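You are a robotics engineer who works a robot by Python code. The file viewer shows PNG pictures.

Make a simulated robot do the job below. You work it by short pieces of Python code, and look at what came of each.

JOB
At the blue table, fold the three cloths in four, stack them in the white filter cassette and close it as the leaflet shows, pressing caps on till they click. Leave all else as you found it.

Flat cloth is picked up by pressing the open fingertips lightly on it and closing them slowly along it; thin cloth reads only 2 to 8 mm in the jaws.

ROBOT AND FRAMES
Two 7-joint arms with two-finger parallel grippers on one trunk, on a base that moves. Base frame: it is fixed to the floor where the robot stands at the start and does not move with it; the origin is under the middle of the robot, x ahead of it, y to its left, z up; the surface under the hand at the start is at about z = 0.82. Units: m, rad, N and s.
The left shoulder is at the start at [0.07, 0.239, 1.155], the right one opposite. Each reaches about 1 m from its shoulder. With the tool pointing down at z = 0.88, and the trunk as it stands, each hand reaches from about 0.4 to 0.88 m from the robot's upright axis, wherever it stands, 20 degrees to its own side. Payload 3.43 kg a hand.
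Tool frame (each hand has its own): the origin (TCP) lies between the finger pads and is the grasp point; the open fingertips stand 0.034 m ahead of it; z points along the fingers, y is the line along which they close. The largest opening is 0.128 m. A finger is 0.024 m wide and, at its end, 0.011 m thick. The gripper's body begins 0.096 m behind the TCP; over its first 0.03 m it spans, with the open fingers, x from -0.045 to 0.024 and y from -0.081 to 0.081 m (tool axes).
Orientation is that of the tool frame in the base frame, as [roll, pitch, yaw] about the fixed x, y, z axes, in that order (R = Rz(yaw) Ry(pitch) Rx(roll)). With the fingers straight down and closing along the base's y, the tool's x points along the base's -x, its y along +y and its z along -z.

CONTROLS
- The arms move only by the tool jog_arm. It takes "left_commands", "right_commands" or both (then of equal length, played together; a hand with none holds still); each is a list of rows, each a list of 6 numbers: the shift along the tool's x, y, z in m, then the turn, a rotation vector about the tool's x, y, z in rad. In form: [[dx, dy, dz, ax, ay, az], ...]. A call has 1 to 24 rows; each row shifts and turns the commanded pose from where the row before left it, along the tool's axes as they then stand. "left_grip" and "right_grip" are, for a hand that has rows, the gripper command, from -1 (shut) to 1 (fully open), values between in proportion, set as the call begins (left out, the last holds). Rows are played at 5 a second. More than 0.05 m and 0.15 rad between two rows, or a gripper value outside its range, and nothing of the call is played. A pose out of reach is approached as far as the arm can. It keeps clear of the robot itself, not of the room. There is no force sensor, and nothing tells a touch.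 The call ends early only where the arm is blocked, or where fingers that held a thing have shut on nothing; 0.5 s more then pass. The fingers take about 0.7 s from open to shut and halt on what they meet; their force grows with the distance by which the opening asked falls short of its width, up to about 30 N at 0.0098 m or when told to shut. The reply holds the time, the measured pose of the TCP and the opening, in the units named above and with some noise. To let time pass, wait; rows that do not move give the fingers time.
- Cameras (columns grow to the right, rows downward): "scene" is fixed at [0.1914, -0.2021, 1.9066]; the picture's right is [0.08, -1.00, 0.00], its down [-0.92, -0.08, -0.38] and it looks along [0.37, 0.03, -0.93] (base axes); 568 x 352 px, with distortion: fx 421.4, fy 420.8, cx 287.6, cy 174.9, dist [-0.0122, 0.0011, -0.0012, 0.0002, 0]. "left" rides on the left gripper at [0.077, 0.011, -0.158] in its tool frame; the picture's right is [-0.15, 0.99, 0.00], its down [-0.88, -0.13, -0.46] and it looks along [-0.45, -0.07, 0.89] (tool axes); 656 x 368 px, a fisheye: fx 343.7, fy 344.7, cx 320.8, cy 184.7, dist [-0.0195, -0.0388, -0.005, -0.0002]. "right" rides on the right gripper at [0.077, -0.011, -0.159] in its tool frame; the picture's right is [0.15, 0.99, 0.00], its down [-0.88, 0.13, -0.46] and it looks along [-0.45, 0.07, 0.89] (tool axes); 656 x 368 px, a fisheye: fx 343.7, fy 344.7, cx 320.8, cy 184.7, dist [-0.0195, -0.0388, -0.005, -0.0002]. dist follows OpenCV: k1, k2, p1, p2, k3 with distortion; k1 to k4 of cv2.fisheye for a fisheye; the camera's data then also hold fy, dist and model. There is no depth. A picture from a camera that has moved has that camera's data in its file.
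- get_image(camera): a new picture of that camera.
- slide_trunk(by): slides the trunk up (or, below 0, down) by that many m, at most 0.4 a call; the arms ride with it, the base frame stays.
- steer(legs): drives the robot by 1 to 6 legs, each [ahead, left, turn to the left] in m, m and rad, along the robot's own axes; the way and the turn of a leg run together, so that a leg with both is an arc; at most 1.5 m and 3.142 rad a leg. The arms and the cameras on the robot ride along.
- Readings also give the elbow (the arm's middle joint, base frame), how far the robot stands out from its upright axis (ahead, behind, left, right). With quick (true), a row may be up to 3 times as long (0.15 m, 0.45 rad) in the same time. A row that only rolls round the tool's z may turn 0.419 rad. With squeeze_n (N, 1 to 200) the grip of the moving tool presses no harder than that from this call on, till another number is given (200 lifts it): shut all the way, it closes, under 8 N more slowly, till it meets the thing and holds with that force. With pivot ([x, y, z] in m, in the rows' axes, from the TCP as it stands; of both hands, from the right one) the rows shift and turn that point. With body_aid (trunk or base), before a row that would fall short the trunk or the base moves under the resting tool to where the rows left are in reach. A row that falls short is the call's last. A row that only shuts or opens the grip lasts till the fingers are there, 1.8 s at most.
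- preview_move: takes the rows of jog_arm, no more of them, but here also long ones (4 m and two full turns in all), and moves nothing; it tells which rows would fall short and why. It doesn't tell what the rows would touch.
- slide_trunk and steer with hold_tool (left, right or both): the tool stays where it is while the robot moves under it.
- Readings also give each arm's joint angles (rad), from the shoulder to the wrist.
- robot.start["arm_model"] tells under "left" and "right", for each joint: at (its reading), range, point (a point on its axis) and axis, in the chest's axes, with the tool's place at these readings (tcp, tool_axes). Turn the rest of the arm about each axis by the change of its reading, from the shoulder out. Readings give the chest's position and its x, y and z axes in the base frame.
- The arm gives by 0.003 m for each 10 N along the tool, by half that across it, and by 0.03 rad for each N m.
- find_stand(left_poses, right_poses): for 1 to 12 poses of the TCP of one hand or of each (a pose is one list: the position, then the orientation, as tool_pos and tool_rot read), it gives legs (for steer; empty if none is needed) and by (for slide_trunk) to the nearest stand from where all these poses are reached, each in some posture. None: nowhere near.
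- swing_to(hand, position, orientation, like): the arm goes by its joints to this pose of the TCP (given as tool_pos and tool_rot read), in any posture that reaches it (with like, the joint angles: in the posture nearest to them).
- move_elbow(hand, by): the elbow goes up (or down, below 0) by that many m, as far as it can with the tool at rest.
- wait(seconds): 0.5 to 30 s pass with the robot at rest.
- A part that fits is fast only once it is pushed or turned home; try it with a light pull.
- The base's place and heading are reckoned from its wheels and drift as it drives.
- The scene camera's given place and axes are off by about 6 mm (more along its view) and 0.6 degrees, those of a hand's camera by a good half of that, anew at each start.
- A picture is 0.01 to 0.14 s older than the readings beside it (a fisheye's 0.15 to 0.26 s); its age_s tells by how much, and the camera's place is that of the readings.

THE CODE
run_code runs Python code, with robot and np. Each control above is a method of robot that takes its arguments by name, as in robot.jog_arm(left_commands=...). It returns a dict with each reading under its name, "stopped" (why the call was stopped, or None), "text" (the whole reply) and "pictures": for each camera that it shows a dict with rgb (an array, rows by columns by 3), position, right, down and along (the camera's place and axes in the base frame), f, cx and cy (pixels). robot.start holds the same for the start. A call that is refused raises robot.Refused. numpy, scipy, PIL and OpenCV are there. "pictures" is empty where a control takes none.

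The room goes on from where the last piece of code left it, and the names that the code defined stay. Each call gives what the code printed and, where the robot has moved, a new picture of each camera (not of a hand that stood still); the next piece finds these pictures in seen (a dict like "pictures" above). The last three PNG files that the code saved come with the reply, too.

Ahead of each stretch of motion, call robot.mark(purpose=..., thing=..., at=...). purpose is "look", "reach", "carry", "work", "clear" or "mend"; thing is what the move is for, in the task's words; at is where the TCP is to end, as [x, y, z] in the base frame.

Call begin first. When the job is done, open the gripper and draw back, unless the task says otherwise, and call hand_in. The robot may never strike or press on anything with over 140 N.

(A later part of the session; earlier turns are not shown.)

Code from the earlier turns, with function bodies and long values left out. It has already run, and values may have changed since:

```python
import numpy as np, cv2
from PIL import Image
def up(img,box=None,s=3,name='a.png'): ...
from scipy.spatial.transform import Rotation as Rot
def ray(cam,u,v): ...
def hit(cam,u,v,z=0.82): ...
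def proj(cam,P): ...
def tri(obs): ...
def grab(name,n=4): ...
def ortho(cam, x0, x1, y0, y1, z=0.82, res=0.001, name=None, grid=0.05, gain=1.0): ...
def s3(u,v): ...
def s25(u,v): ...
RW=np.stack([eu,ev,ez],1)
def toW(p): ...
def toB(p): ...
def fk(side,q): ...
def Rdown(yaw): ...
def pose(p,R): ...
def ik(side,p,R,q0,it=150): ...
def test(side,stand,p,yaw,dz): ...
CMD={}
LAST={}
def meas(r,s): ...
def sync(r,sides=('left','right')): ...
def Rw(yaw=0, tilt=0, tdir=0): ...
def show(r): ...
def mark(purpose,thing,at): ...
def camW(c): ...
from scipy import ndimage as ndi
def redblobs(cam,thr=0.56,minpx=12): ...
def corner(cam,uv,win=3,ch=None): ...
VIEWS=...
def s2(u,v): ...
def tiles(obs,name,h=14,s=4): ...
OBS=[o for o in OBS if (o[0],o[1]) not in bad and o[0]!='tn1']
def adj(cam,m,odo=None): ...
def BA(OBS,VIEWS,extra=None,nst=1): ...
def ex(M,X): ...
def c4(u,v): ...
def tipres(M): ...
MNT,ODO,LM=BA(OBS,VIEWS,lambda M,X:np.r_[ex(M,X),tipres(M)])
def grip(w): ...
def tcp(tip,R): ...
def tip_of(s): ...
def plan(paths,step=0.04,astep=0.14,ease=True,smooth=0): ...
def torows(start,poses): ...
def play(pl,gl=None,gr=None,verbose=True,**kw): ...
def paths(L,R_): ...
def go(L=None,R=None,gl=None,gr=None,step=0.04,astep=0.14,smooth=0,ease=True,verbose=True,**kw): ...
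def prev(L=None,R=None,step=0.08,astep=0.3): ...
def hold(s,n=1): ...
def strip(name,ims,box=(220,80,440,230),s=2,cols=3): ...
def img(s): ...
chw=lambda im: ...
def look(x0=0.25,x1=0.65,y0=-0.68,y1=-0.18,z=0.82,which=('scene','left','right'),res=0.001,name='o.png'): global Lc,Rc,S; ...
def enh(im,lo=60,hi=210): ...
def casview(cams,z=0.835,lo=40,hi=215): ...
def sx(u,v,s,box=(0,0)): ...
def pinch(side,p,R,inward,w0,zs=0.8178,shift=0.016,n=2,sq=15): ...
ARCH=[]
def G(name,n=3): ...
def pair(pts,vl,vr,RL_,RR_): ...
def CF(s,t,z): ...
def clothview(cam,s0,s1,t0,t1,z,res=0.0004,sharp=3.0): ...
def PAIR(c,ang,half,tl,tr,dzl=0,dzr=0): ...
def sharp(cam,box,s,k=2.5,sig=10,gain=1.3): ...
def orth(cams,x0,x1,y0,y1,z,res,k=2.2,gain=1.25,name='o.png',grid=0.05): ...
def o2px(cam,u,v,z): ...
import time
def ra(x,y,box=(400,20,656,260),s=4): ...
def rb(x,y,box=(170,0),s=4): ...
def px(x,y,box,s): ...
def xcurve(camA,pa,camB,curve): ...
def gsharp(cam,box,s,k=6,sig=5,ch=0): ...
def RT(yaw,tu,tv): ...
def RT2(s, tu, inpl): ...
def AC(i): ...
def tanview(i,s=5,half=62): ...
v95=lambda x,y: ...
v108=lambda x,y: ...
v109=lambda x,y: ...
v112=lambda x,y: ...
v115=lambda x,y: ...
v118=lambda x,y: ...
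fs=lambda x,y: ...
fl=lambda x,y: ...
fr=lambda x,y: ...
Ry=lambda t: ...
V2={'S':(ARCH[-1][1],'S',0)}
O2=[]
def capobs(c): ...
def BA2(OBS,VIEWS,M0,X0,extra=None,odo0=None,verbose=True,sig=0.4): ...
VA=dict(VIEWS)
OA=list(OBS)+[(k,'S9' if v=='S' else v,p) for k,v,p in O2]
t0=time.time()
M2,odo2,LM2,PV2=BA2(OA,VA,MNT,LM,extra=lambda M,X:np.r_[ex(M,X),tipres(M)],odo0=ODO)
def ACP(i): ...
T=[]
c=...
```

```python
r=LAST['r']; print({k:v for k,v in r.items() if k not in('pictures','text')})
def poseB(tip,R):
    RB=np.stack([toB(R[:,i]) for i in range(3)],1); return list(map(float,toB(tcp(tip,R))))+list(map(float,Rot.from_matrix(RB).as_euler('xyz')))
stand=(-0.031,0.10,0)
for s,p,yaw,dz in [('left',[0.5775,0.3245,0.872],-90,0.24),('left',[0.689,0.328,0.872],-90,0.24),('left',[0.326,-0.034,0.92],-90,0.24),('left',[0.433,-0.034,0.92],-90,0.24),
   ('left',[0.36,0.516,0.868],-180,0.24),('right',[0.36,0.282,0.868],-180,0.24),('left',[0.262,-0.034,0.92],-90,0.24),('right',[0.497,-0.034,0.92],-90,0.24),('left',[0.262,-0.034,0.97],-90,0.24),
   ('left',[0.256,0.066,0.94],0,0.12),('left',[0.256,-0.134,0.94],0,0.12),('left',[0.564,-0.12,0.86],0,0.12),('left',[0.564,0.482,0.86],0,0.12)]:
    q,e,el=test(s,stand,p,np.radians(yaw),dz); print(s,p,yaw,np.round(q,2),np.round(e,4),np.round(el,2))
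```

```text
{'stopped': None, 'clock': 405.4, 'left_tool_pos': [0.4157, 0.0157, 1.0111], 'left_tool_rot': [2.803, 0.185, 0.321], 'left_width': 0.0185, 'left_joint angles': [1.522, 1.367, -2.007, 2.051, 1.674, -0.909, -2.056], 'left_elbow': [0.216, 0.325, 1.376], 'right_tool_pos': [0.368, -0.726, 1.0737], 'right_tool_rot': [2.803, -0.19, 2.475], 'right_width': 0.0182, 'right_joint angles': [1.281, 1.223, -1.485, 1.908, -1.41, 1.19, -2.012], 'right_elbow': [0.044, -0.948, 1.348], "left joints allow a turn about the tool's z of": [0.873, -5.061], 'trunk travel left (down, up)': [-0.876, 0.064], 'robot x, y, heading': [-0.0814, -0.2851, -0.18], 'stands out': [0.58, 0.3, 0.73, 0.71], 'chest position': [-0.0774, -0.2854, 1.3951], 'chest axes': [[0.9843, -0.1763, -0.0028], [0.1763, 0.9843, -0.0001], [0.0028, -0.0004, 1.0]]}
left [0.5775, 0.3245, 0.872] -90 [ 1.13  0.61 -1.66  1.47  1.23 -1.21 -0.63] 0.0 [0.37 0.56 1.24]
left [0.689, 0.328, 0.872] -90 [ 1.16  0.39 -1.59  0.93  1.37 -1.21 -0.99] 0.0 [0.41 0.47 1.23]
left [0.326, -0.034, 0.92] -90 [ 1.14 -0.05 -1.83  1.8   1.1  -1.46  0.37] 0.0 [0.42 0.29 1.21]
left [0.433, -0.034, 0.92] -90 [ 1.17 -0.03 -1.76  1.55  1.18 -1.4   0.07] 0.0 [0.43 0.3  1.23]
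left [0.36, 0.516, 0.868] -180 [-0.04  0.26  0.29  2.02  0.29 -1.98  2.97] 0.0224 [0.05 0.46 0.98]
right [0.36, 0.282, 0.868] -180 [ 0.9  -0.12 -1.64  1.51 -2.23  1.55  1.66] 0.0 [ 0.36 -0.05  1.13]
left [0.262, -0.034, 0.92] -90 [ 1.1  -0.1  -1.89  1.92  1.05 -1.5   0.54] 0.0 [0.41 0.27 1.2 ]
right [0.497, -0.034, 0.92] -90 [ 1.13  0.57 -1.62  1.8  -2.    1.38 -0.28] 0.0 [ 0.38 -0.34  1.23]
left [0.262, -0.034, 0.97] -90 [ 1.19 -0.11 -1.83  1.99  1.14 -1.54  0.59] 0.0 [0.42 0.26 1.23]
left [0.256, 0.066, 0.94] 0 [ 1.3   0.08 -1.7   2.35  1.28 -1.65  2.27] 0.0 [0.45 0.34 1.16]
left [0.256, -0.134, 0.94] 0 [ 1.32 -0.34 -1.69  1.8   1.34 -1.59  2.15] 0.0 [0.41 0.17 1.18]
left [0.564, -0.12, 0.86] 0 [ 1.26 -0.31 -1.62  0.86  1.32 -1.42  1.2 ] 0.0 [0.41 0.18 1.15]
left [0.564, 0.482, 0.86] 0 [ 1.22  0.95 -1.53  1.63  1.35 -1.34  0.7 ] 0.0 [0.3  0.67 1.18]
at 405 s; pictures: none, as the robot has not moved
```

```python
mark('reach','grid',tcp([0.5775,0.3245,0.845],Rw(-90)))
r=robot.steer(legs=[[0.0,0.395,0.0]]); sync(r); show(r); print(r['robot x, y, heading'],toW(np.r_[r['robot x, y, heading'][:2],0]))
S=G('scene',4);Lc=G('left',4);Rc=G('right',4)
for c,n in ((Lc,'L'),(Rc,'R')):
    print(n,[(k,np.round(p-proj(c,LM[k]),1)) for k,p,_ in capobs(c)])
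up(Lc['rgb'],None,2,'a.png');up(Rc['rgb'],None,2,'b.png')
```

```text
t=408.0 stopped=None
 l p=[0.405  0.4821 1.0119] tip=[0.4053 0.4693 0.9804] err_mm=[0. 0. 0.] err_deg=[0. 0. 0.] w=0.0185 q=[ 1.52  1.36 -2.01  2.05  1.68 -0.91 -2.06] el=[0.15 0.75 1.38]
 r p=[ 0.4884 -0.2563  1.0728] tip=[ 0.4884 -0.2435  1.0413] err_mm=[0. 0. 0.] err_deg=[0. 0. 0.] w=0.0182 q=[ 1.28  1.22 -1.48  1.91 -1.41  1.19 -2.01] el=[ 0.21 -0.53  1.35]
[-0.0144, 0.1033, -0.172] [-0.03211909  0.09923011  0.        ]
L [('c4', array([0.2, 1.4])), ('c5', array([-0.1,  0.9]))]
R [('c4', array([-1.4, -0.8])), ('c5', array([-1.9, -0.8]))]
at 408 s; pictures: scene, right, left, a.png, b.png
```

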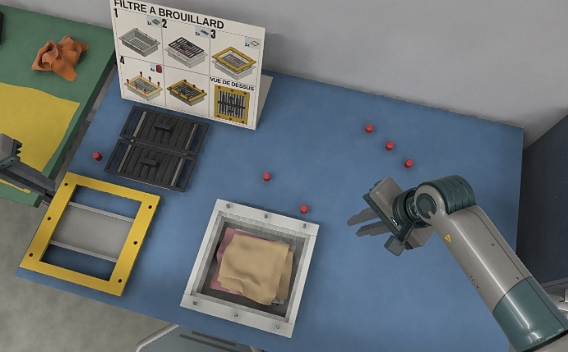

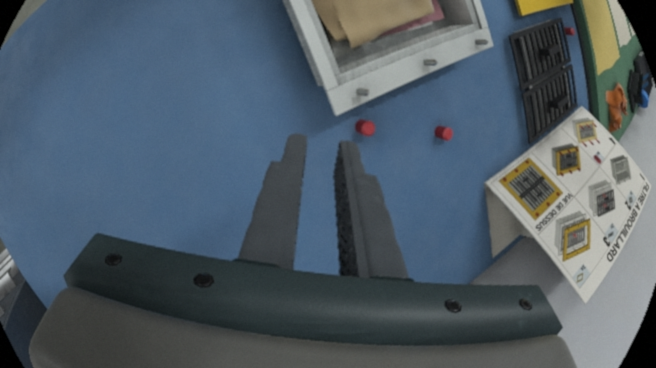

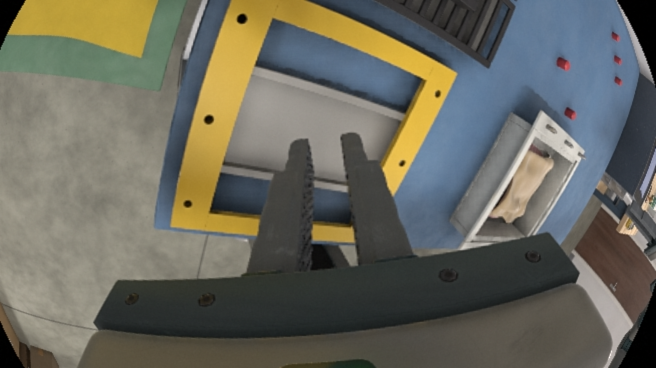

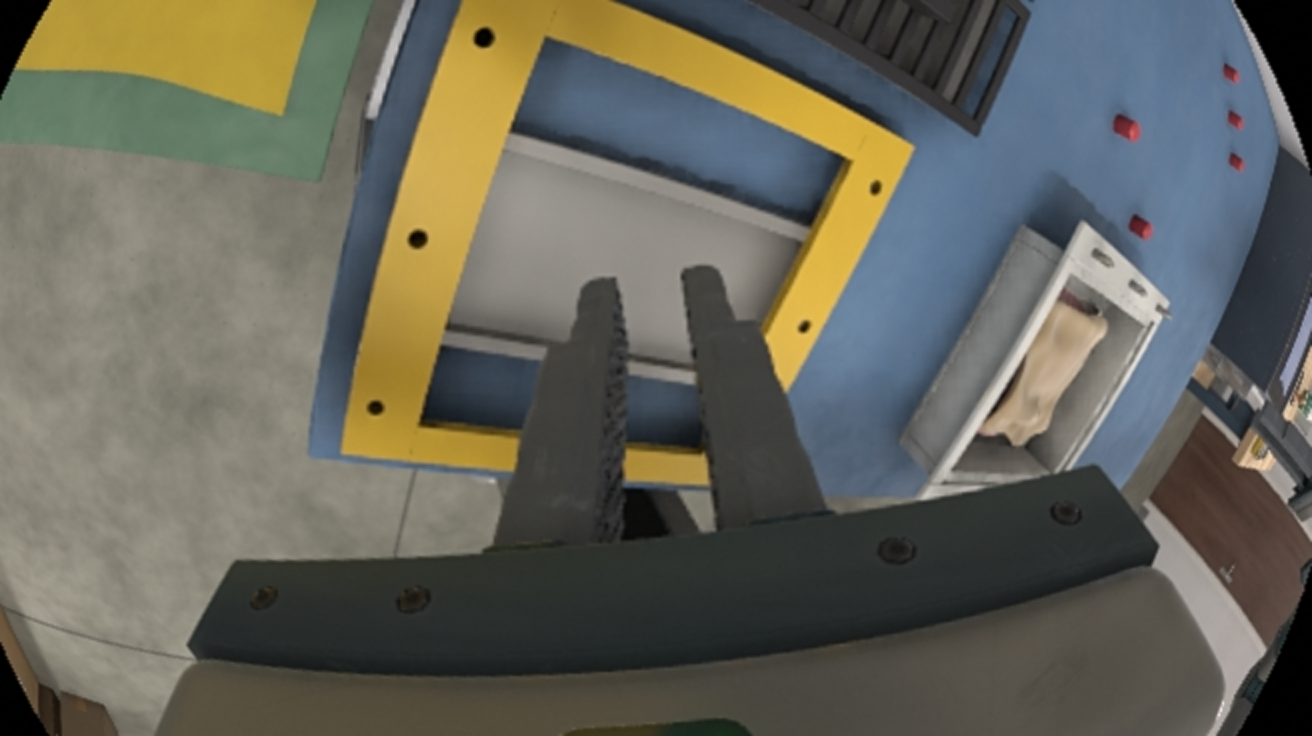

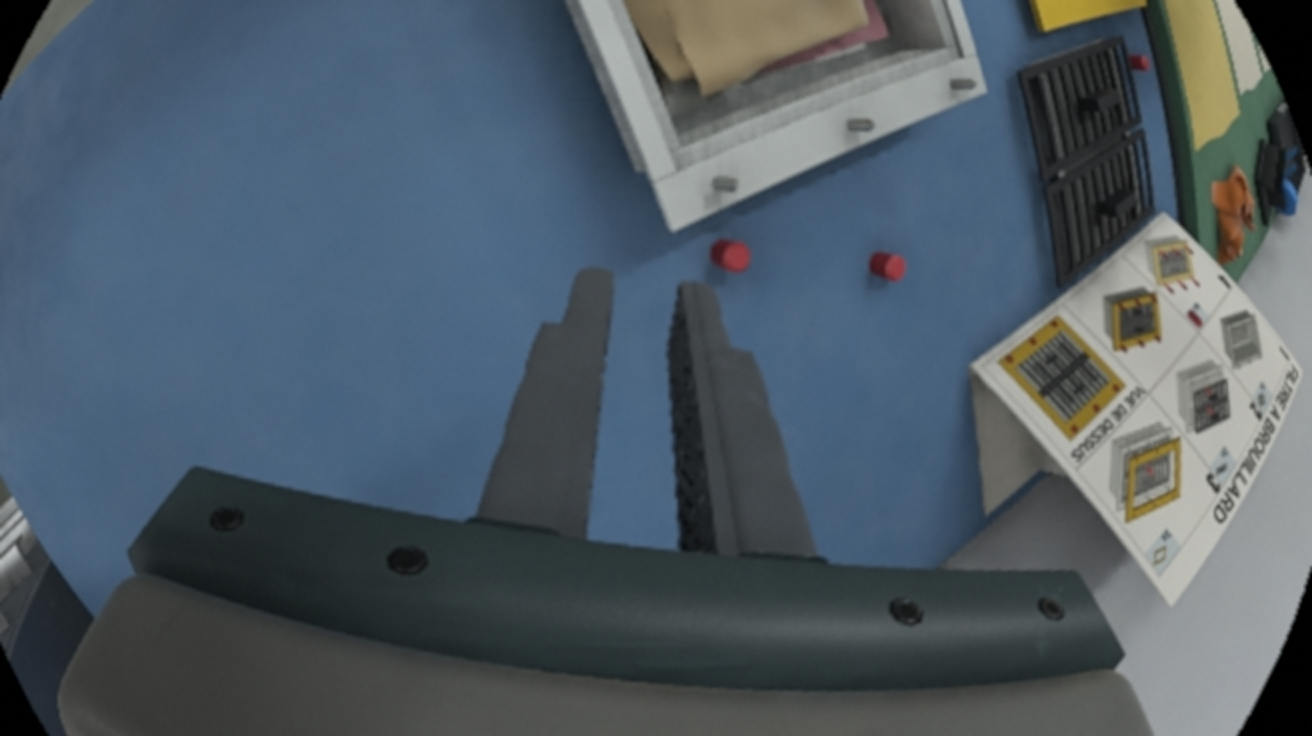

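```python
for k,(u,v) in dict(h1=(0.46,0.2765),h2=(0.36,0.2765),h3=(0.26,0.2765),h4=(0.46,0.5225),h5=(0.36,0.5225),h6=(0.26,0.5225)).items(): LM[k]=np.array([u,v,0.841])
def holeobs(c,keys=('h1','h2','h3','h4','h5','h6'),LMx=None,rad=7):
    LMx=LMx or LM; out=[]; im=c['rgb'].astype(np.float32)
    for k in keys:
        q=proj(c,LMx[k]); d=np.linalg.norm(c['position']-LMx[k]); pr=0.005/d*c['f']
        if not(10<q[0]<im.shape[1]-10 and 10<q[1]<im.shape[0]-10) or pr<1.5: continue
        w=int(pr*1.3+rad*0.6); x0,y0=int(round(q[0]))-w,int(round(q[1]))-w
        if x0<0 or y0<0: continue
        P=im[y0:y0+2*w+1,x0:x0+2*w+1]; g=P[...,0]; med=np.median(P.reshape(-1,3),0)
        if not(med[0]>1.5*med[2] and med[0]>100): continue
        gs=cv2.GaussianBlur(g,(0,0),0.7); dk=np.clip(med[0]-gs,0,None); 
        lab,n=ndi.label(dk>0.3*med[0]); best=None
        for i in range(1,n+1):
            m=lab==i
            if m[0].any() or m[-1].any() or m[:,0].any() or m[:,-1].any(): continue
            m2=ndi.binary_dilation(m,iterations=1); cy,cx=ndi.center_of_mass(np.minimum(dk,0.7*med[0])*m2)
            if best is None or np.hypot(cx-w,cy-w)<np.hypot(best[0]-w,best[1]-w): best=(cx,cy)
        if best: out.append((k,np.array([x0+best[0],y0+best[1]])))
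    return out
def cornobs(c,t,keys=('cFL','cFR','cNL','cNR','fFL','fFR','fNR'),tol=3.5):
    out=[]
    for k in keys:
        q=proj(c,LM[k])
        if not(10<q[0]<c['rgb'].shape[1]-10 and 10<q[1]<c['rgb'].shape[0]-10): continue
        if t!='S' and (np.linalg.norm(c['position']-LM[k])>0.75 or np.hypot(q[0]-321,q[1]-185)>315): continue
        patch=c['rgb'][int(q[1])-5:int(q[1])+6,int(q[0])-5:int(q[0])+6].astype(float).reshape(-1,3)
        if ((patch[:,2]>patch[:,0]*1.25)).mean()<0.35 or (patch[:,0]>110).mean()<0.1: continue
        p=corner(c,q)
        if np.linalg.norm(p-q)<tol: out.append((k,np.array(p,float)))
    return out
for k in ('R2','L2'): VA[k]=(VA[k][0],VA[k][1],9)
for vn,(raw,t,st) in list(VA.items()):
    if st==9 or t=='S':
        OA+=[(k,vn,p) for k,p in holeobs(adj(raw,MNT[t]))]
ODO2=np.array([odo2[0],[0,0,0]])
def addview(i,frame=True,caps=True):
    name,raw,ck=ARCH[i]; t=name[0].upper(); vn='v%d'%i; VA[vn]=(raw,t,1 if t!='S' else 0); c=adj(raw,MNT[t],ODO2[1] if t!='S' else None)
    o=([(k,p) for k,p,_ in capobs(c)] if caps else [])+cornobs(c,t,('cFL','cFR','cNL','cNR')+(('fFL','fFR','fNR') if frame else ()))+(holeobs(c) if frame else [])
    OA.extend((k,vn,p) for k,p in o); print(vn,name,[(k,np.round(p-proj(c,LM[k]),1).tolist()) for k,p in o])
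n=len(ARCH)
for i in (n-3,n-2,n-1): addview(i)
exf=lambda M,X:np.r_[ex(M,X),tipres(M),(np.array([X[k][2] for k in ('h1','h2','h3','h4','h5','h6')])-np.mean([X[k][2] for k in ('h1','h2','h3','h4','h5','h6')]))/0.0004]
M2,ODO2,LM2,PV2=BA2(OA,VA,MNT,LM,extra=exf,odo0=ODO2)
```

```text
v212 scene [('c1', [-0.1, 0.1]), ('c2', [-0.0, -0.1]), ('c3', [-0.0, -0.1]), ('c4', [-0.0, 0.0]), ('c5', [0.0, -0.0]), ('c6', [-0.1, -0.1]), ('cFL', [0.2, 0.3]), ('cFR', [0.2, 0.0]), ('cNL', [-0.1, -0.2]), ('cNR', [-0.0, 0.4]), ('fFR', [-0.0, -0.2]), ('fNR', [0.4, 0.2]), ('h1', [0.0, 0.0]), ('h2', [-0.1, 0.0]), ('h3', [-0.0, 0.0]), ('h4', [0.3, -0.3]), ('h5', [0.2, -0.1]), ('h6', [0.1, -0.3])]
v213 left [('c4', [0.2, 1.4]), ('c5', [-0.1, 0.9]), ('cFL', [-1.2, 1.0]), ('fFR', [0.6, 2.4]), ('h1', [0.5, 2.6]), ('h2', [0.4, 2.2]), ('h4', [2.0, 4.0]), ('h5', [2.3, 3.6]), ('h6', [2.3, 2.4])]
v214 right [('c4', [-1.4, -0.8]), ('c5', [-1.9, -0.8]), ('cFL', [-1.0, -1.1]), ('cFR', [-3.2, -0.7]), ('fFR', [-0.6, -0.6])]
px median 0.15 90% 0.38
S [-1.4 -1.3 -3.8] [ 0.07  0.06 -0.19] sd [1.7 2.9 0.8] [0.14 0.08 0.04]
R [-0.1  1.1  0.7] [ 0.21  0.06 -0.38] sd [0.3 0.3 0.3] [0.04 0.04 0.03]
L [-4.  -0.3 -1.6] [-0.25  0.25 -0.37] sd [0.2 0.3 0.3] [0.04 0.03 0.03]
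odo [[-0.0006  0.0003  0.0021]
 [ 0.0025  0.0032 -0.001 ]]
c1 [ 0.8501 -0.2425  0.8308] [0.4 0.3 0.4]
c2 [ 0.81   -0.3093  0.8308] [0.3 0.3 0.4]
c3 [ 0.7692 -0.3707  0.8307] [0.3 0.2 0.4]
c4 [0.6286 0.0029 0.8304] [0.3 0.3 0.4]
c5 [ 0.5643 -0.1194  0.8303] [0.2 0.2 0.3]
c6 [0.564  0.4822 0.8304] [0.5 0.6 0.5]
cFL [0.5175 0.1011 0.883 ] [0.3 0.3 0.4]
cFR [ 0.5172 -0.1693  0.8837] [0.2 0.2 0.3]
cNL [0.2416 0.1007 0.8835] [0.5 0.7 0.9]
cNR [ 0.2416 -0.1687  0.8839] [0.3 0.4 0.6]
fFL [0.4949 0.5363 0.8428] [0.7 1.2 1.2]
fFR [0.495  0.2614 0.8409] [0.4 0.4 0.5]
fNR [0.2254 0.2615 0.841 ] [0.5 0.9 0.9]
gNL [0.5247 0.4432 0.8352] [0.6 1.4 2.4]
gNR [0.5245 0.2056 0.835 ] [0.5 0.5 1.3]
h1 [0.4599 0.2765 0.8409] [0.4 0.4 0.4]
h2 [0.36   0.2766 0.841 ] [0.3 0.4 0.4]
h3 [0.2599 0.2766 0.841 ] [0.4 0.6 0.5]
h4 [0.4602 0.5221 0.8409] [0.6 0.7 0.6]
h5 [0.3602 0.5221 0.841 ] [0.6 0.7 0.6]
h6 [0.2604 0.5225 0.841 ] [0.6 0.8 0.6]
pk1 [ 0.7099 -0.1336  0.8198] [0.5 0.5 0.9]
wFL [ 0.5577 -0.2744  0.819 ] [0.5 0.4 1. ]
wFR [ 0.5552 -0.5972  0.8191] [0.6 0.7 1. ]
at 408 s; pictures: none, as the robot has not moved
```

```python
MNT.update(M2); LM.update(LM2)
DR=ODO2[1].copy()
def DRT(p,R):
    Rz=Rot.from_euler('z',DR[2]).as_matrix(); return Rz@p+[DR[0],DR[1],0],Rz@R
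def meas(r,s): return DRT(toW(np.array(r[s+'_tool_pos'])), RW.T@Rot.from_euler('xyz',r[s+'_tool_rot']).as_matrix())
def G(name,n=3):
    raw=camW(grab(name,n)); ARCH.append((name,raw,LAST['r']['clock'])); return adj(raw,MNT[name[0].upper()],None if name=='scene' else DR)
def ACP(i):
    n,raw,ck=ARCH[i]; return adj(raw,MNT[n[0].upper()]+(PV2.get('v%d'%i,0) if n!='scene' else 0),DR if (ck>406 and n!='scene') else None)
sync(LAST['r'])
T=[]
for i in (120,209,203,214,133,46):
    c=dict(ACP(i)); c['rgb']=enh(c['rgb'],40,230 if ARCH[i][0]=='left' else 180)
    ortho(c,0.23,0.53,-0.18,0.11,z=0.8836,res=0.0006,name='o.png',grid=0.02); T.append(np.array(Image.open('o.png')))
Image.fromarray(np.vstack([np.hstack(T[:3]),np.hstack(T[3:])])).save('o.png')
```

```text
at 408 s; pictures: o.png
```

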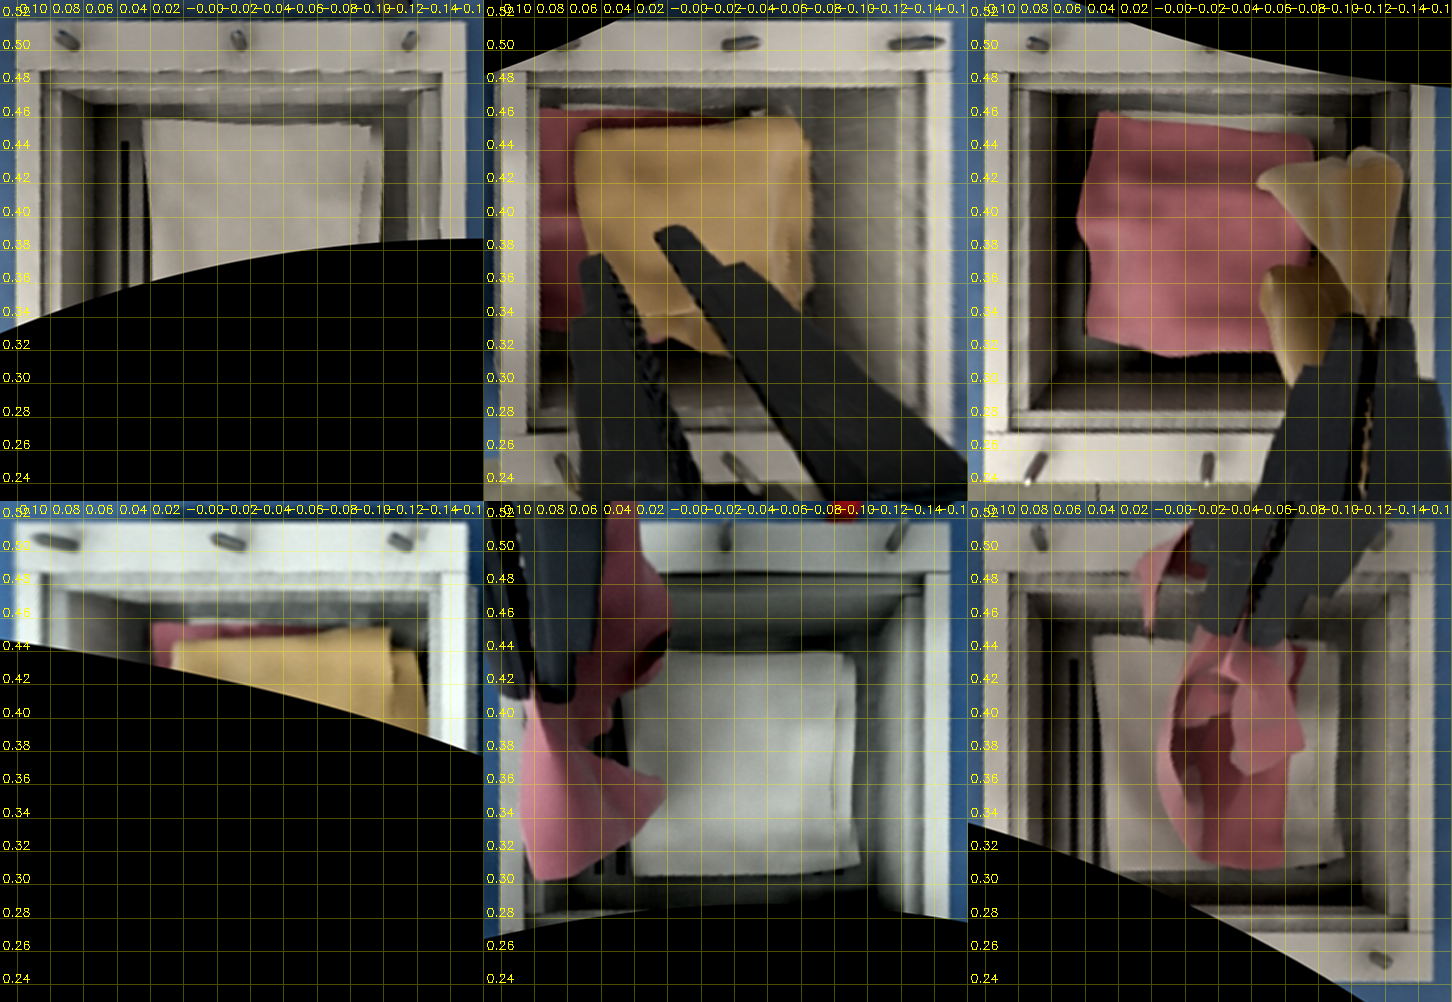

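```python
Rg=Rw(-90)
Lp=[([0.56,0.375,0.985],Rg)]
mark('reach','grid',tcp([0.5775,0.3245,0.84],Rg))
go(Lp,None,0.04,None,step=0.04)
time.sleep(0.3)
Lc=G('left',6); iL=len(ARCH)-1; addview(iL)
c=dict(Lc); c['rgb']=enh(c['rgb'],15,170); ortho(c,0.50,0.77,0.18,0.50,z=0.835,res=0.0003,name='o.png',grid=0.02)
```

```text
t=410.4 stopped=None
 l p=[0.5598 0.3766 1.0185] tip=[0.5598 0.3766 0.9845] err_mm=[-0.2  1.6 -0.5] err_deg=[ 0. -0.  0.] w=0.0395 q=[ 1.59  0.78 -1.98  1.8   1.49 -1.18 -0.55] el=[0.36 0.62 1.39]
 r p=[ 0.4904 -0.2515  1.0738] tip=[ 0.4904 -0.2387  1.0423] err_mm=[-0.3  2.1  1. ] err_deg=[-0.  -0.1  0.1] w=0.0182 q=[ 1.29  1.23 -1.48  1.92 -1.41  1.2  -2.01] el=[ 0.21 -0.53  1.35]
v215 left [('h2', [-0.6, -2.7]), ('h3', [-0.6, -2.5]), ('h5', [0.2, -2.9]), ('h6', [0.2, -2.4])]
at 410 s; pictures: scene, left, o.png
```

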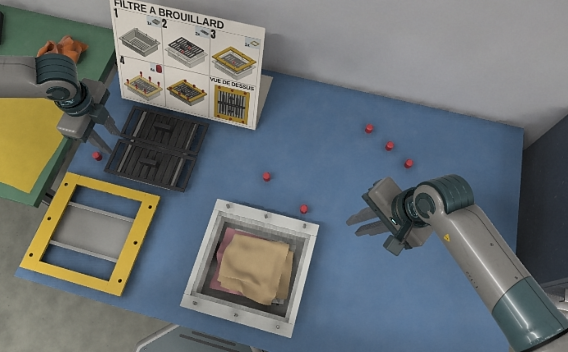

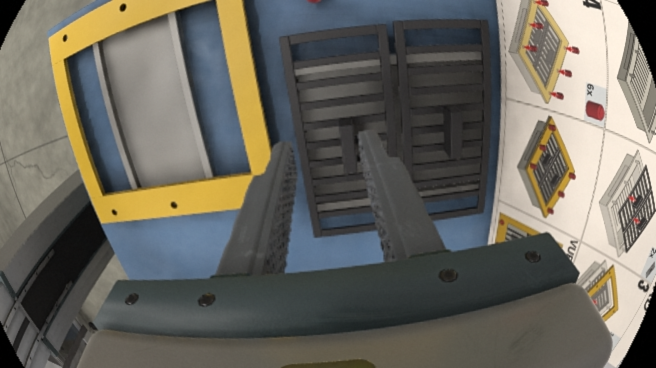

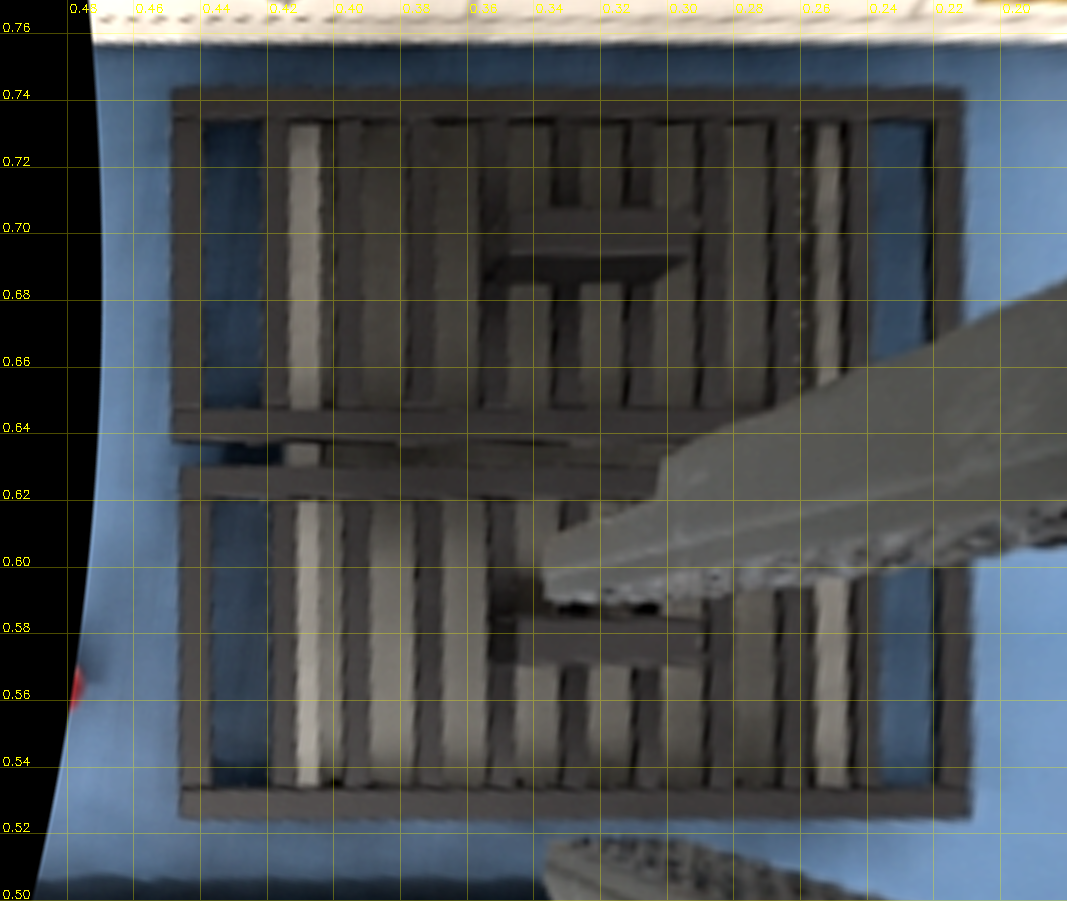

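```python
OA=[o for o in OA if o[1] not in('v213','v214')]
Rc=G('right',6); addview(len(ARCH)-1)
Lc=G('left',6); addview(len(ARCH)-1)
M2,ODO2,LM2,PV2=BA2(OA,VA,MNT,LM,extra=exf,odo0=ODO2,verbose=False)
print(ODO2,{k:np.round(np.r_[v[:3]*1000,np.degrees(v[3:])],2) for k,v in M2.items()})
for vn in ('v215','v216','v217'):
    raw,t,st=VA[vn]; c=adj(raw,M2[t],ODO2[1]); print(vn,[(k,np.round(p-proj(c,LM2[k]),1).tolist()) for k,v,p in OA if v==vn])
r=robot.get_image(camera='left'); print({k:v for k,v in r.items() if k in('robot x, y, heading','chest position','chest axes','clock')}, r['pictures']['left'].get('age_s'))
print(LAST['r']['robot x, y, heading'],LAST['r']['chest position'],LAST['r']['chest axes'])
```

```text
v216 right [('c4', [1.3, -0.9]), ('c5', [2.1, -1.0]), ('cFL', [1.4, -0.7]), ('cFR', [1.9, -1.4]), ('fFR', [0.5, -0.3])]
v217 left [('fNR', [-1.6, -2.4]), ('h2', [-0.6, -2.7]), ('h3', [-0.6, -2.5]), ('h5', [0.2, -2.9]), ('h6', [0.2, -2.4])]
[[-0.00058024  0.00014719  0.00218755]
 [ 0.00269296 -0.00032004 -0.00014739]] {'S': array([-1.7 , -1.45, -3.82,  0.06,  0.08, -0.2 ]), 'R': array([-0.13,  1.15,  0.72,  0.21,  0.06, -0.38]), 'L': array([-3.95, -0.2 , -1.64, -0.24,  0.25, -0.37])}
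v215 [('h2', [0.1, -0.2]), ('h3', [0.2, -0.2]), ('h5', [0.1, -0.1]), ('h6', [0.2, -0.0])]
v216 [('c4', [-0.1, -0.0]), ('c5', [0.2, 0.1]), ('cFL', [0.1, -0.1]), ('cFR', [-0.4, 0.1]), ('fFR', [-0.3, -0.0])]
v217 [('fNR', [-0.6, -0.2]), ('h2', [0.1, -0.2]), ('h3', [0.2, -0.2]), ('h5', [0.1, -0.1]), ('h6', [0.2, -0.0])]
{} 0.161
[-0.0143, 0.1035, -0.172] [-0.0087, 0.1041, 1.3916] [[0.9848, -0.1739, -0.0035], [0.1739, 0.9848, 0.0003], [0.0034, -0.0009, 1.0]]
at 410 s; pictures: none, as the robot has not moved
```

```python
def setDR(new):
    global DR
    Rz=Rot.from_euler('z',DR[2]).as_matrix(); raw={s:(Rz.T@(CMD[s][0]-[DR[0],DR[1],0]),Rz.T@CMD[s][1]) for s in CMD}
    DR=np.array(new,float)
    for s in raw: CMD[s]=DRT(*raw[s])
MNT.update(M2); LM.update(LM2); setDR(ODO2[1])
def edgepos(cam,p0,p1,nrm,half=0.006,feat=None,sign=0,nseg=1,res=0.0001):
    p0,p1,nrm=[np.asarray(a,float) for a in (p0,p1,nrm)]
    im=cam['rgb'].astype(np.float32); F=im.mean(2) if feat is None else feat(im)
    t=np.linspace(0,1,40*nseg); d=np.arange(-half,half,res)
    P=p0+t[:,None,None]*(p1-p0)+d[None,:,None]*nrm; uv=proj(cam,P).astype(np.float32)
    V=cv2.remap(F,uv[...,0],uv[...,1],cv2.INTER_CUBIC); out=[]
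    for k in range(nseg):
        pr=ndi.gaussian_filter1d(V[40*k:40*k+40].mean(0),4); g=np.gradient(pr); g=np.abs(g) if sign==0 else g*sign
        j=np.argmax(g[3:-3])+3; m=(g>0.5*g[j]); lab,_=ndi.label(m); mm=lab==lab[j]; w=(g-0.5*g[j])*mm
        out.append(float((d*w).sum()/w.sum()))
    return np.array(out)
Lc=ACP(217); blue=lambda im:im[...,2]
def rep(name,cam,p0,p1,n,**k):
    o=edgepos(cam,p0,p1,n,**k); ax=int(np.argmax(np.abs(n))); print(name,np.round(p0[ax]+o*n[ax],4))
z=0.835
for cam,nm in ((Lc,'217'),(ACP(132),'132')):
    print(nm,np.round(cam['position'],3))
    rep('g1 near',cam,[0.5245,0.44,z],[0.5245,0.21,z],[-1,0,0],feat=blue,sign=1,nseg=5)
    rep('g1 left',cam,[0.53,0.443,z],[0.625,0.443,z],[0,1,0],feat=blue,sign=1,nseg=3)
    rep('g1 right',cam,[0.53,0.2055,z],[0.595,0.2055,z],[0,-1,0],feat=blue,sign=1,nseg=3)
    rep('g1 far',cam,[0.630,0.44,z],[0.630,0.418,z],[1,0,0],feat=blue,sign=1,half=0.004)
    rep('g2 near',cam,[0.638,0.44,z],[0.638,0.43,z],[-1,0,0],feat=blue,sign=1,half=0.004)
    rep('g2 left',cam,[0.642,0.445,z],[0.738,0.445,z],[0,1,0],feat=blue,sign=1,nseg=3)
    rep('g2 right',cam,[0.69,0.208,z],[0.738,0.208,z],[0,-1,0],feat=blue,sign=1,nseg=2)
    rep('g2 far',cam,[0.743,0.44,z],[0.743,0.215,z],[1,0,0],feat=blue,sign=1,nseg=5)
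S=G('scene',10)
rep('S g1 near',S,[0.5245,0.44,z],[0.5245,0.21,z],[-1,0,0],feat=blue,sign=1,nseg=5,half=0.008)
rep('S g1 left',S,[0.53,0.443,z],[0.625,0.443,z],[0,1,0],feat=blue,sign=1,nseg=3,half=0.008)
rep('S g1 right',S,[0.53,0.2055,z],[0.625,0.2055,z],[0,-1,0],feat=blue,sign=1,nseg=3,half=0.008)
rep('S g2 left',S,[0.642,0.445,z],[0.738,0.445,z],[0,1,0],feat=blue,sign=1,nseg=3,half=0.008)
rep('S g2 right',S,[0.642,0.208,z],[0.738,0.208,z],[0,-1,0],feat=blue,sign=1,nseg=3,half=0.008)
# handle top corners of grid 1
a=ACP(132); 
print('handle',tri([(a,*px(472,398,(400,110),6)),(Lc,*proj(adj(ARCH[215][1],MNT['L'],[0.0025,0.0032,-0.001]),np.array([0.5715,0.2905,0.835])))]))
c=dict(Lc); up(enh(c['rgb'],15,150),(320,90,480,190),8,'a.png')
```

```text
217 [0.567 0.452 1.178]
g1 near [0.5234 0.5237 0.5239 0.524  0.5241]
g1 left [0.4435 0.4436 0.4436]
g1 right [0.2051 0.2052 0.2052]
g1 far [0.6323]
g2 near [0.6361]
g2 left [0.4461 0.4461 0.446 ]
g2 right [0.2077 0.2076]
g2 far [0.7444 0.7444 0.7445 0.7444 0.7444]
132 [0.39  0.339 1.22 ]
g1 near [0.5234 0.5232 0.5231 0.5231 0.5233]
g1 left [0.4434 0.4434 0.4434]
g1 right [0.2058 0.2055 0.2052]
g1 far [0.6317]
g2 near [0.6361]
g2 left [0.4459 0.4461 0.4456]
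g2 right [0.2081 0.2101]
g2 far [0.7407 0.7419 0.7385 0.7375 0.7382]
S g1 near [0.5231 0.524  0.524  0.5238 0.5232]
S g1 left [0.4437 0.4436 0.4436]
S g1 right [0.2049 0.2051 0.2049]
S g2 left [0.4458 0.4459 0.4462]
S g2 right [0.2074 0.2075 0.2073]
handle (array([0.57113925, 0.29930283, 0.85983648]), [0.0001, 0.0001])
at 410 s; pictures: a.png
```

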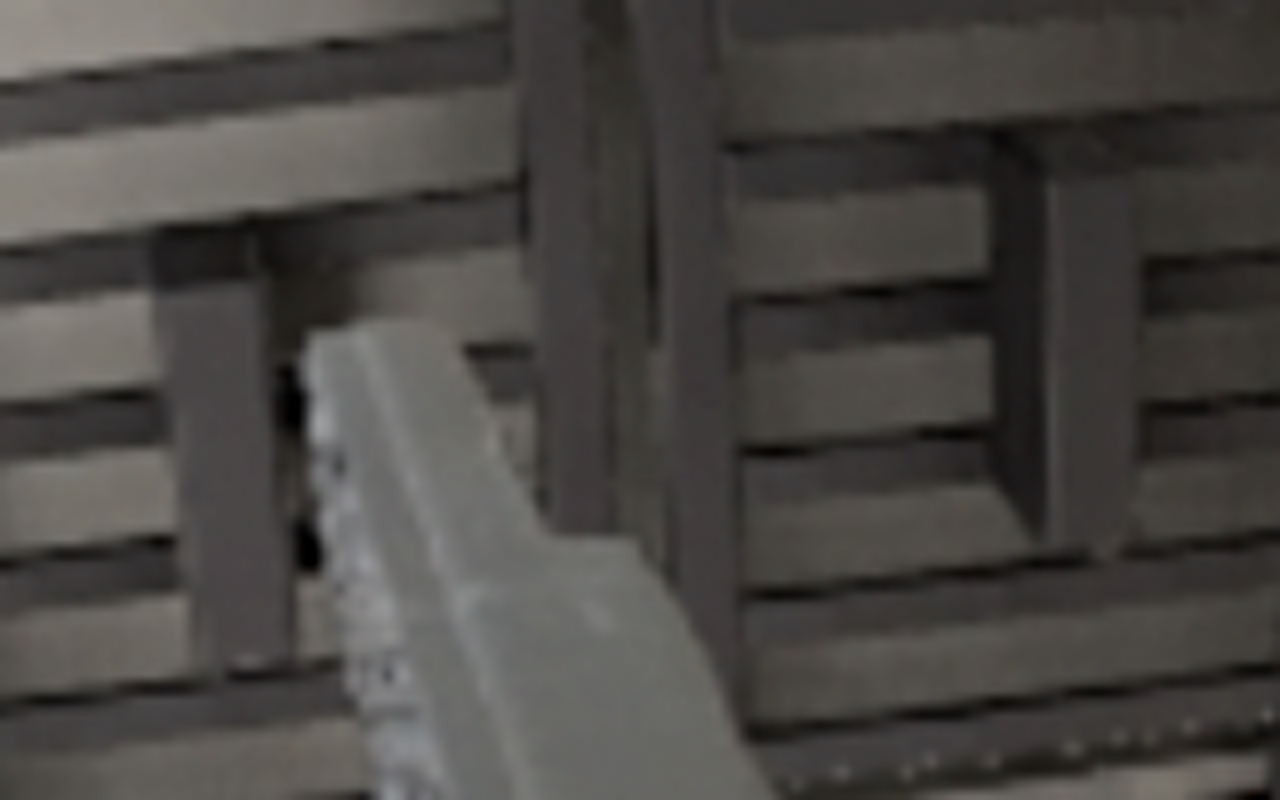

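```python
import time
cs=G('scene',4); cl=G('left',3); cr=G('right',3)
Image.fromarray(cv2.resize(cs['rgb'],None,fx=2.2,fy=2.2,interpolation=cv2.INTER_CUBIC)).save('a.png')
Image.fromarray(cv2.resize(cl['rgb'],None,fx=2,fy=2,interpolation=cv2.INTER_CUBIC)).save('b.png')
Image.fromarray(cv2.resize(cr['rgb'],None,fx=2,fy=2,interpolation=cv2.INTER_CUBIC)).save('c.png')
show(LAST['r'])
```

```text
t=410.4 stopped=None
 l p=[0.5597 0.3736 1.0185] tip=[0.5597 0.3736 0.9845] err_mm=[-0.2  1.6 -0.5] err_deg=[ 0. -0.  0.] w=0.0395 q=[ 1.59  0.78 -1.98  1.8   1.49 -1.18 -0.55] el=[0.36 0.62 1.39]
 r p=[ 0.4908 -0.2546  1.0738] tip=[ 0.4908 -0.2418  1.0423] err_mm=[-0.3  2.1  1. ] err_deg=[-0.  -0.1  0.1] w=0.0182 q=[ 1.29  1.23 -1.48  1.92 -1.41  1.2  -2.01] el=[ 0.21 -0.53  1.35]
at 410 s; pictures: a.png, b.png, c.png
```

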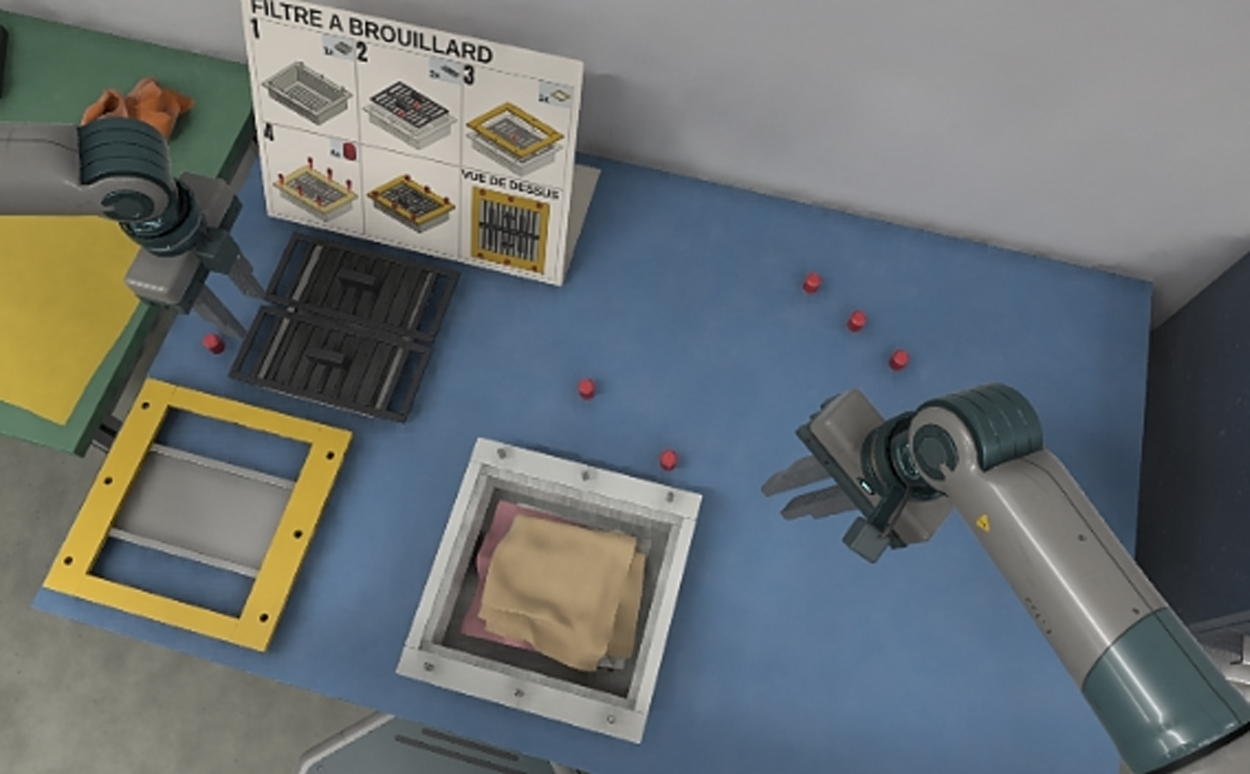

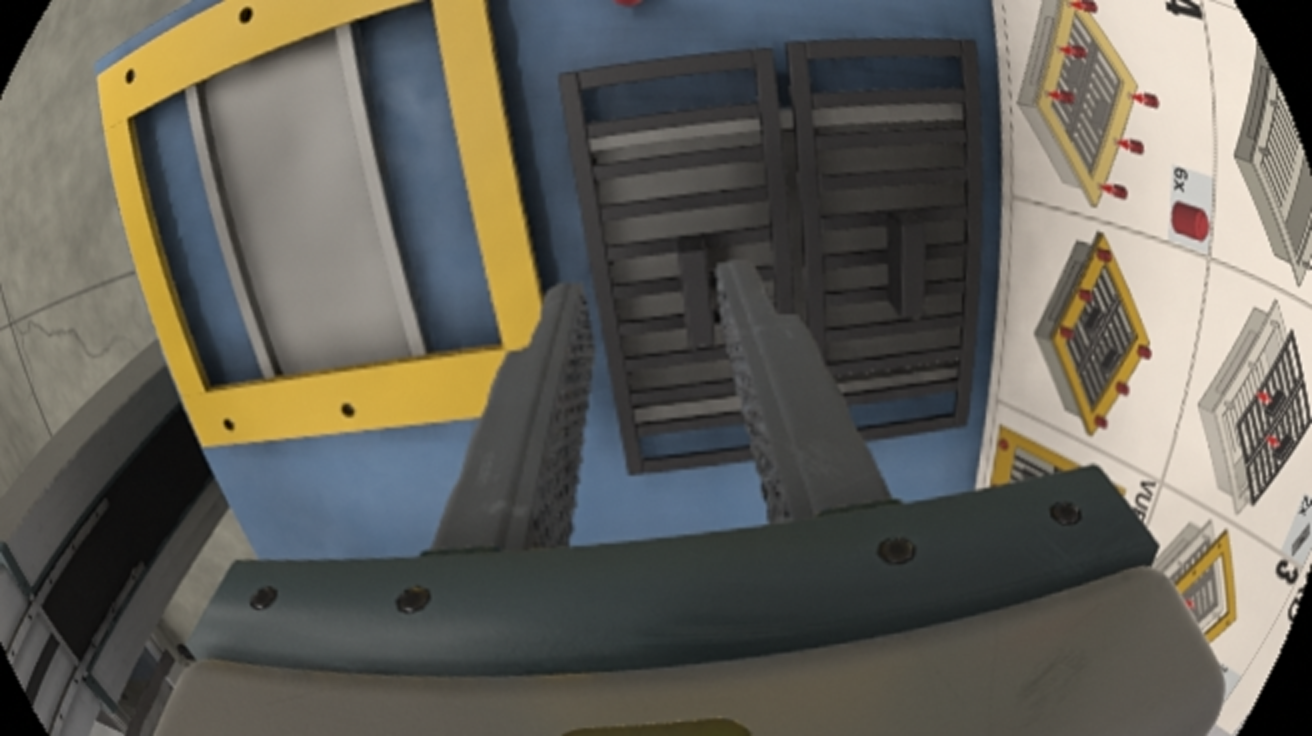

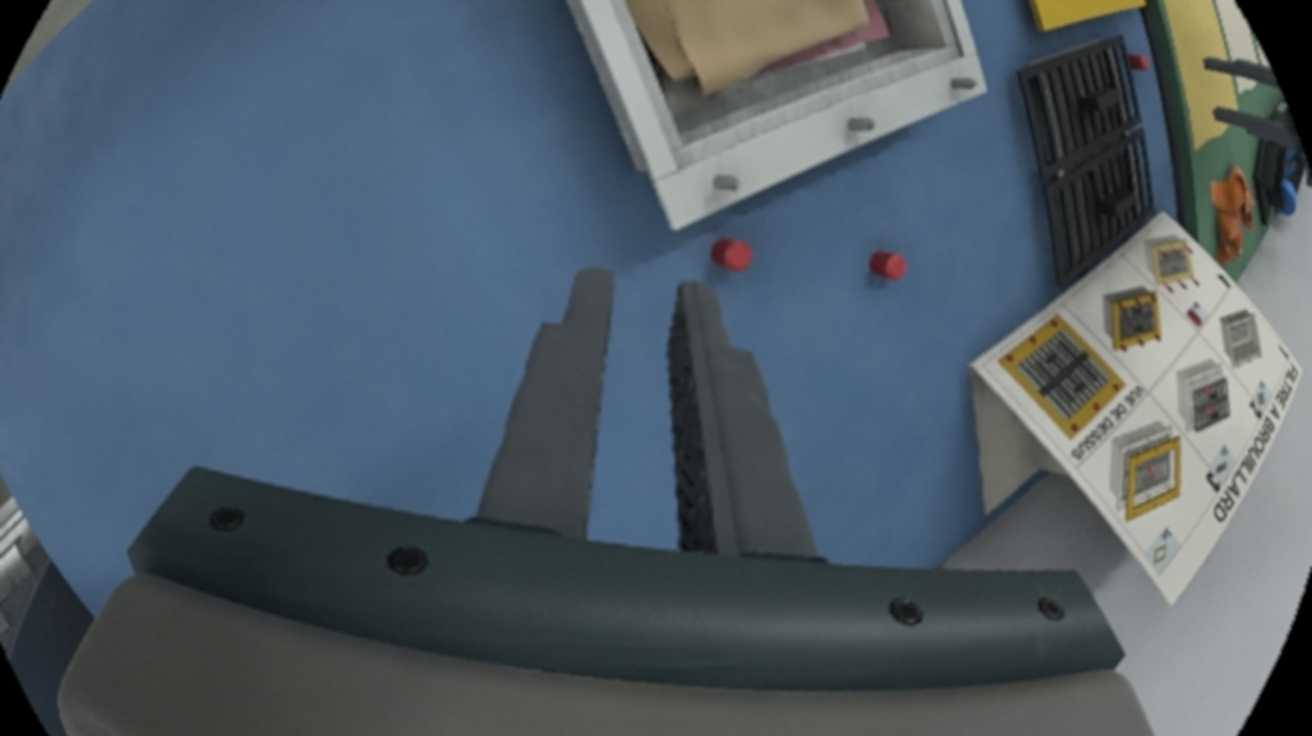

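```python
a=ortho(cl,0.50,0.77,0.18,0.47,z=0.860,res=0.0003,name='a.png',grid=0.01,gain=2.2)
b=ortho(cl,0.50,0.77,0.18,0.47,z=0.835,res=0.0003,name='b.png',grid=0.05,gain=2.2)
```

```text
at 410 s; pictures: a.png, b.png
```

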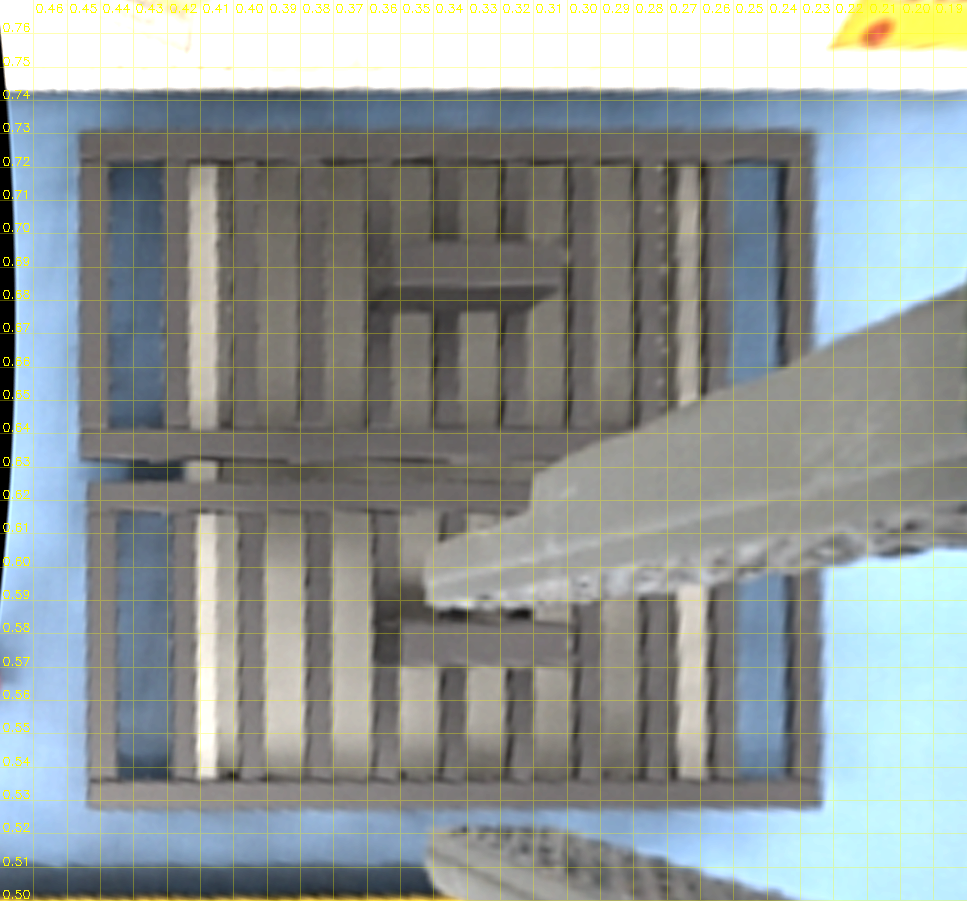

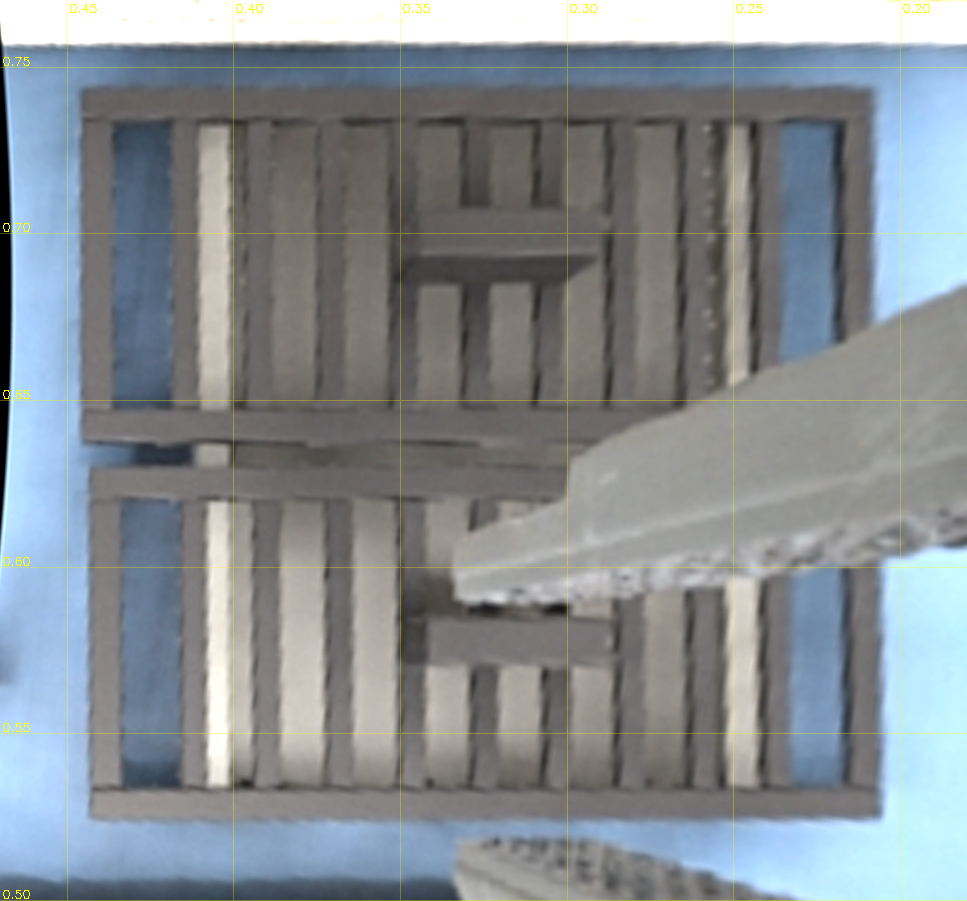

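```python
R9=Rw(-90)
mark('reach','near black grid',tcp([0.5773,0.3245,0.841],R9))
r=go(L=[([0.5773,0.3235,0.89],R9),([0.5773,0.3235,0.8415],R9)],step=[0.04,0.025],smooth=1)
cl=G('left',3); CG1=cl
Image.fromarray(cv2.resize(cl['rgb'],None,fx=2,fy=2,interpolation=cv2.INTER_CUBIC)).save('a.png')
b=ortho(cl,0.50,0.77,0.18,0.47,z=0.835,res=0.0003,name='b.png',grid=0.05,gain=2.2)
```

```text
t=412.6 stopped=None
 l p=[0.5775 0.3253 0.8748] tip=[0.5775 0.3253 0.8408] err_mm=[ 0.2  1.8 -0.7] err_deg=[ 0.   0.1 -0. ] w=0.0395 q=[ 1.34  0.59 -1.99  1.52  1.37 -1.02 -0.54] el=[0.4  0.55 1.3 ]
 r p=[ 0.4912 -0.2553  1.0731] tip=[ 0.4912 -0.2425  1.0416] err_mm=[0.2 1.3 0.3] err_deg=[-0.  -0.   0.1] w=0.0182 q=[ 1.28  1.23 -1.48  1.91 -1.41  1.19 -2.01] el=[ 0.21 -0.53  1.35]
at 413 s; pictures: scene, left, a.png, b.png
```

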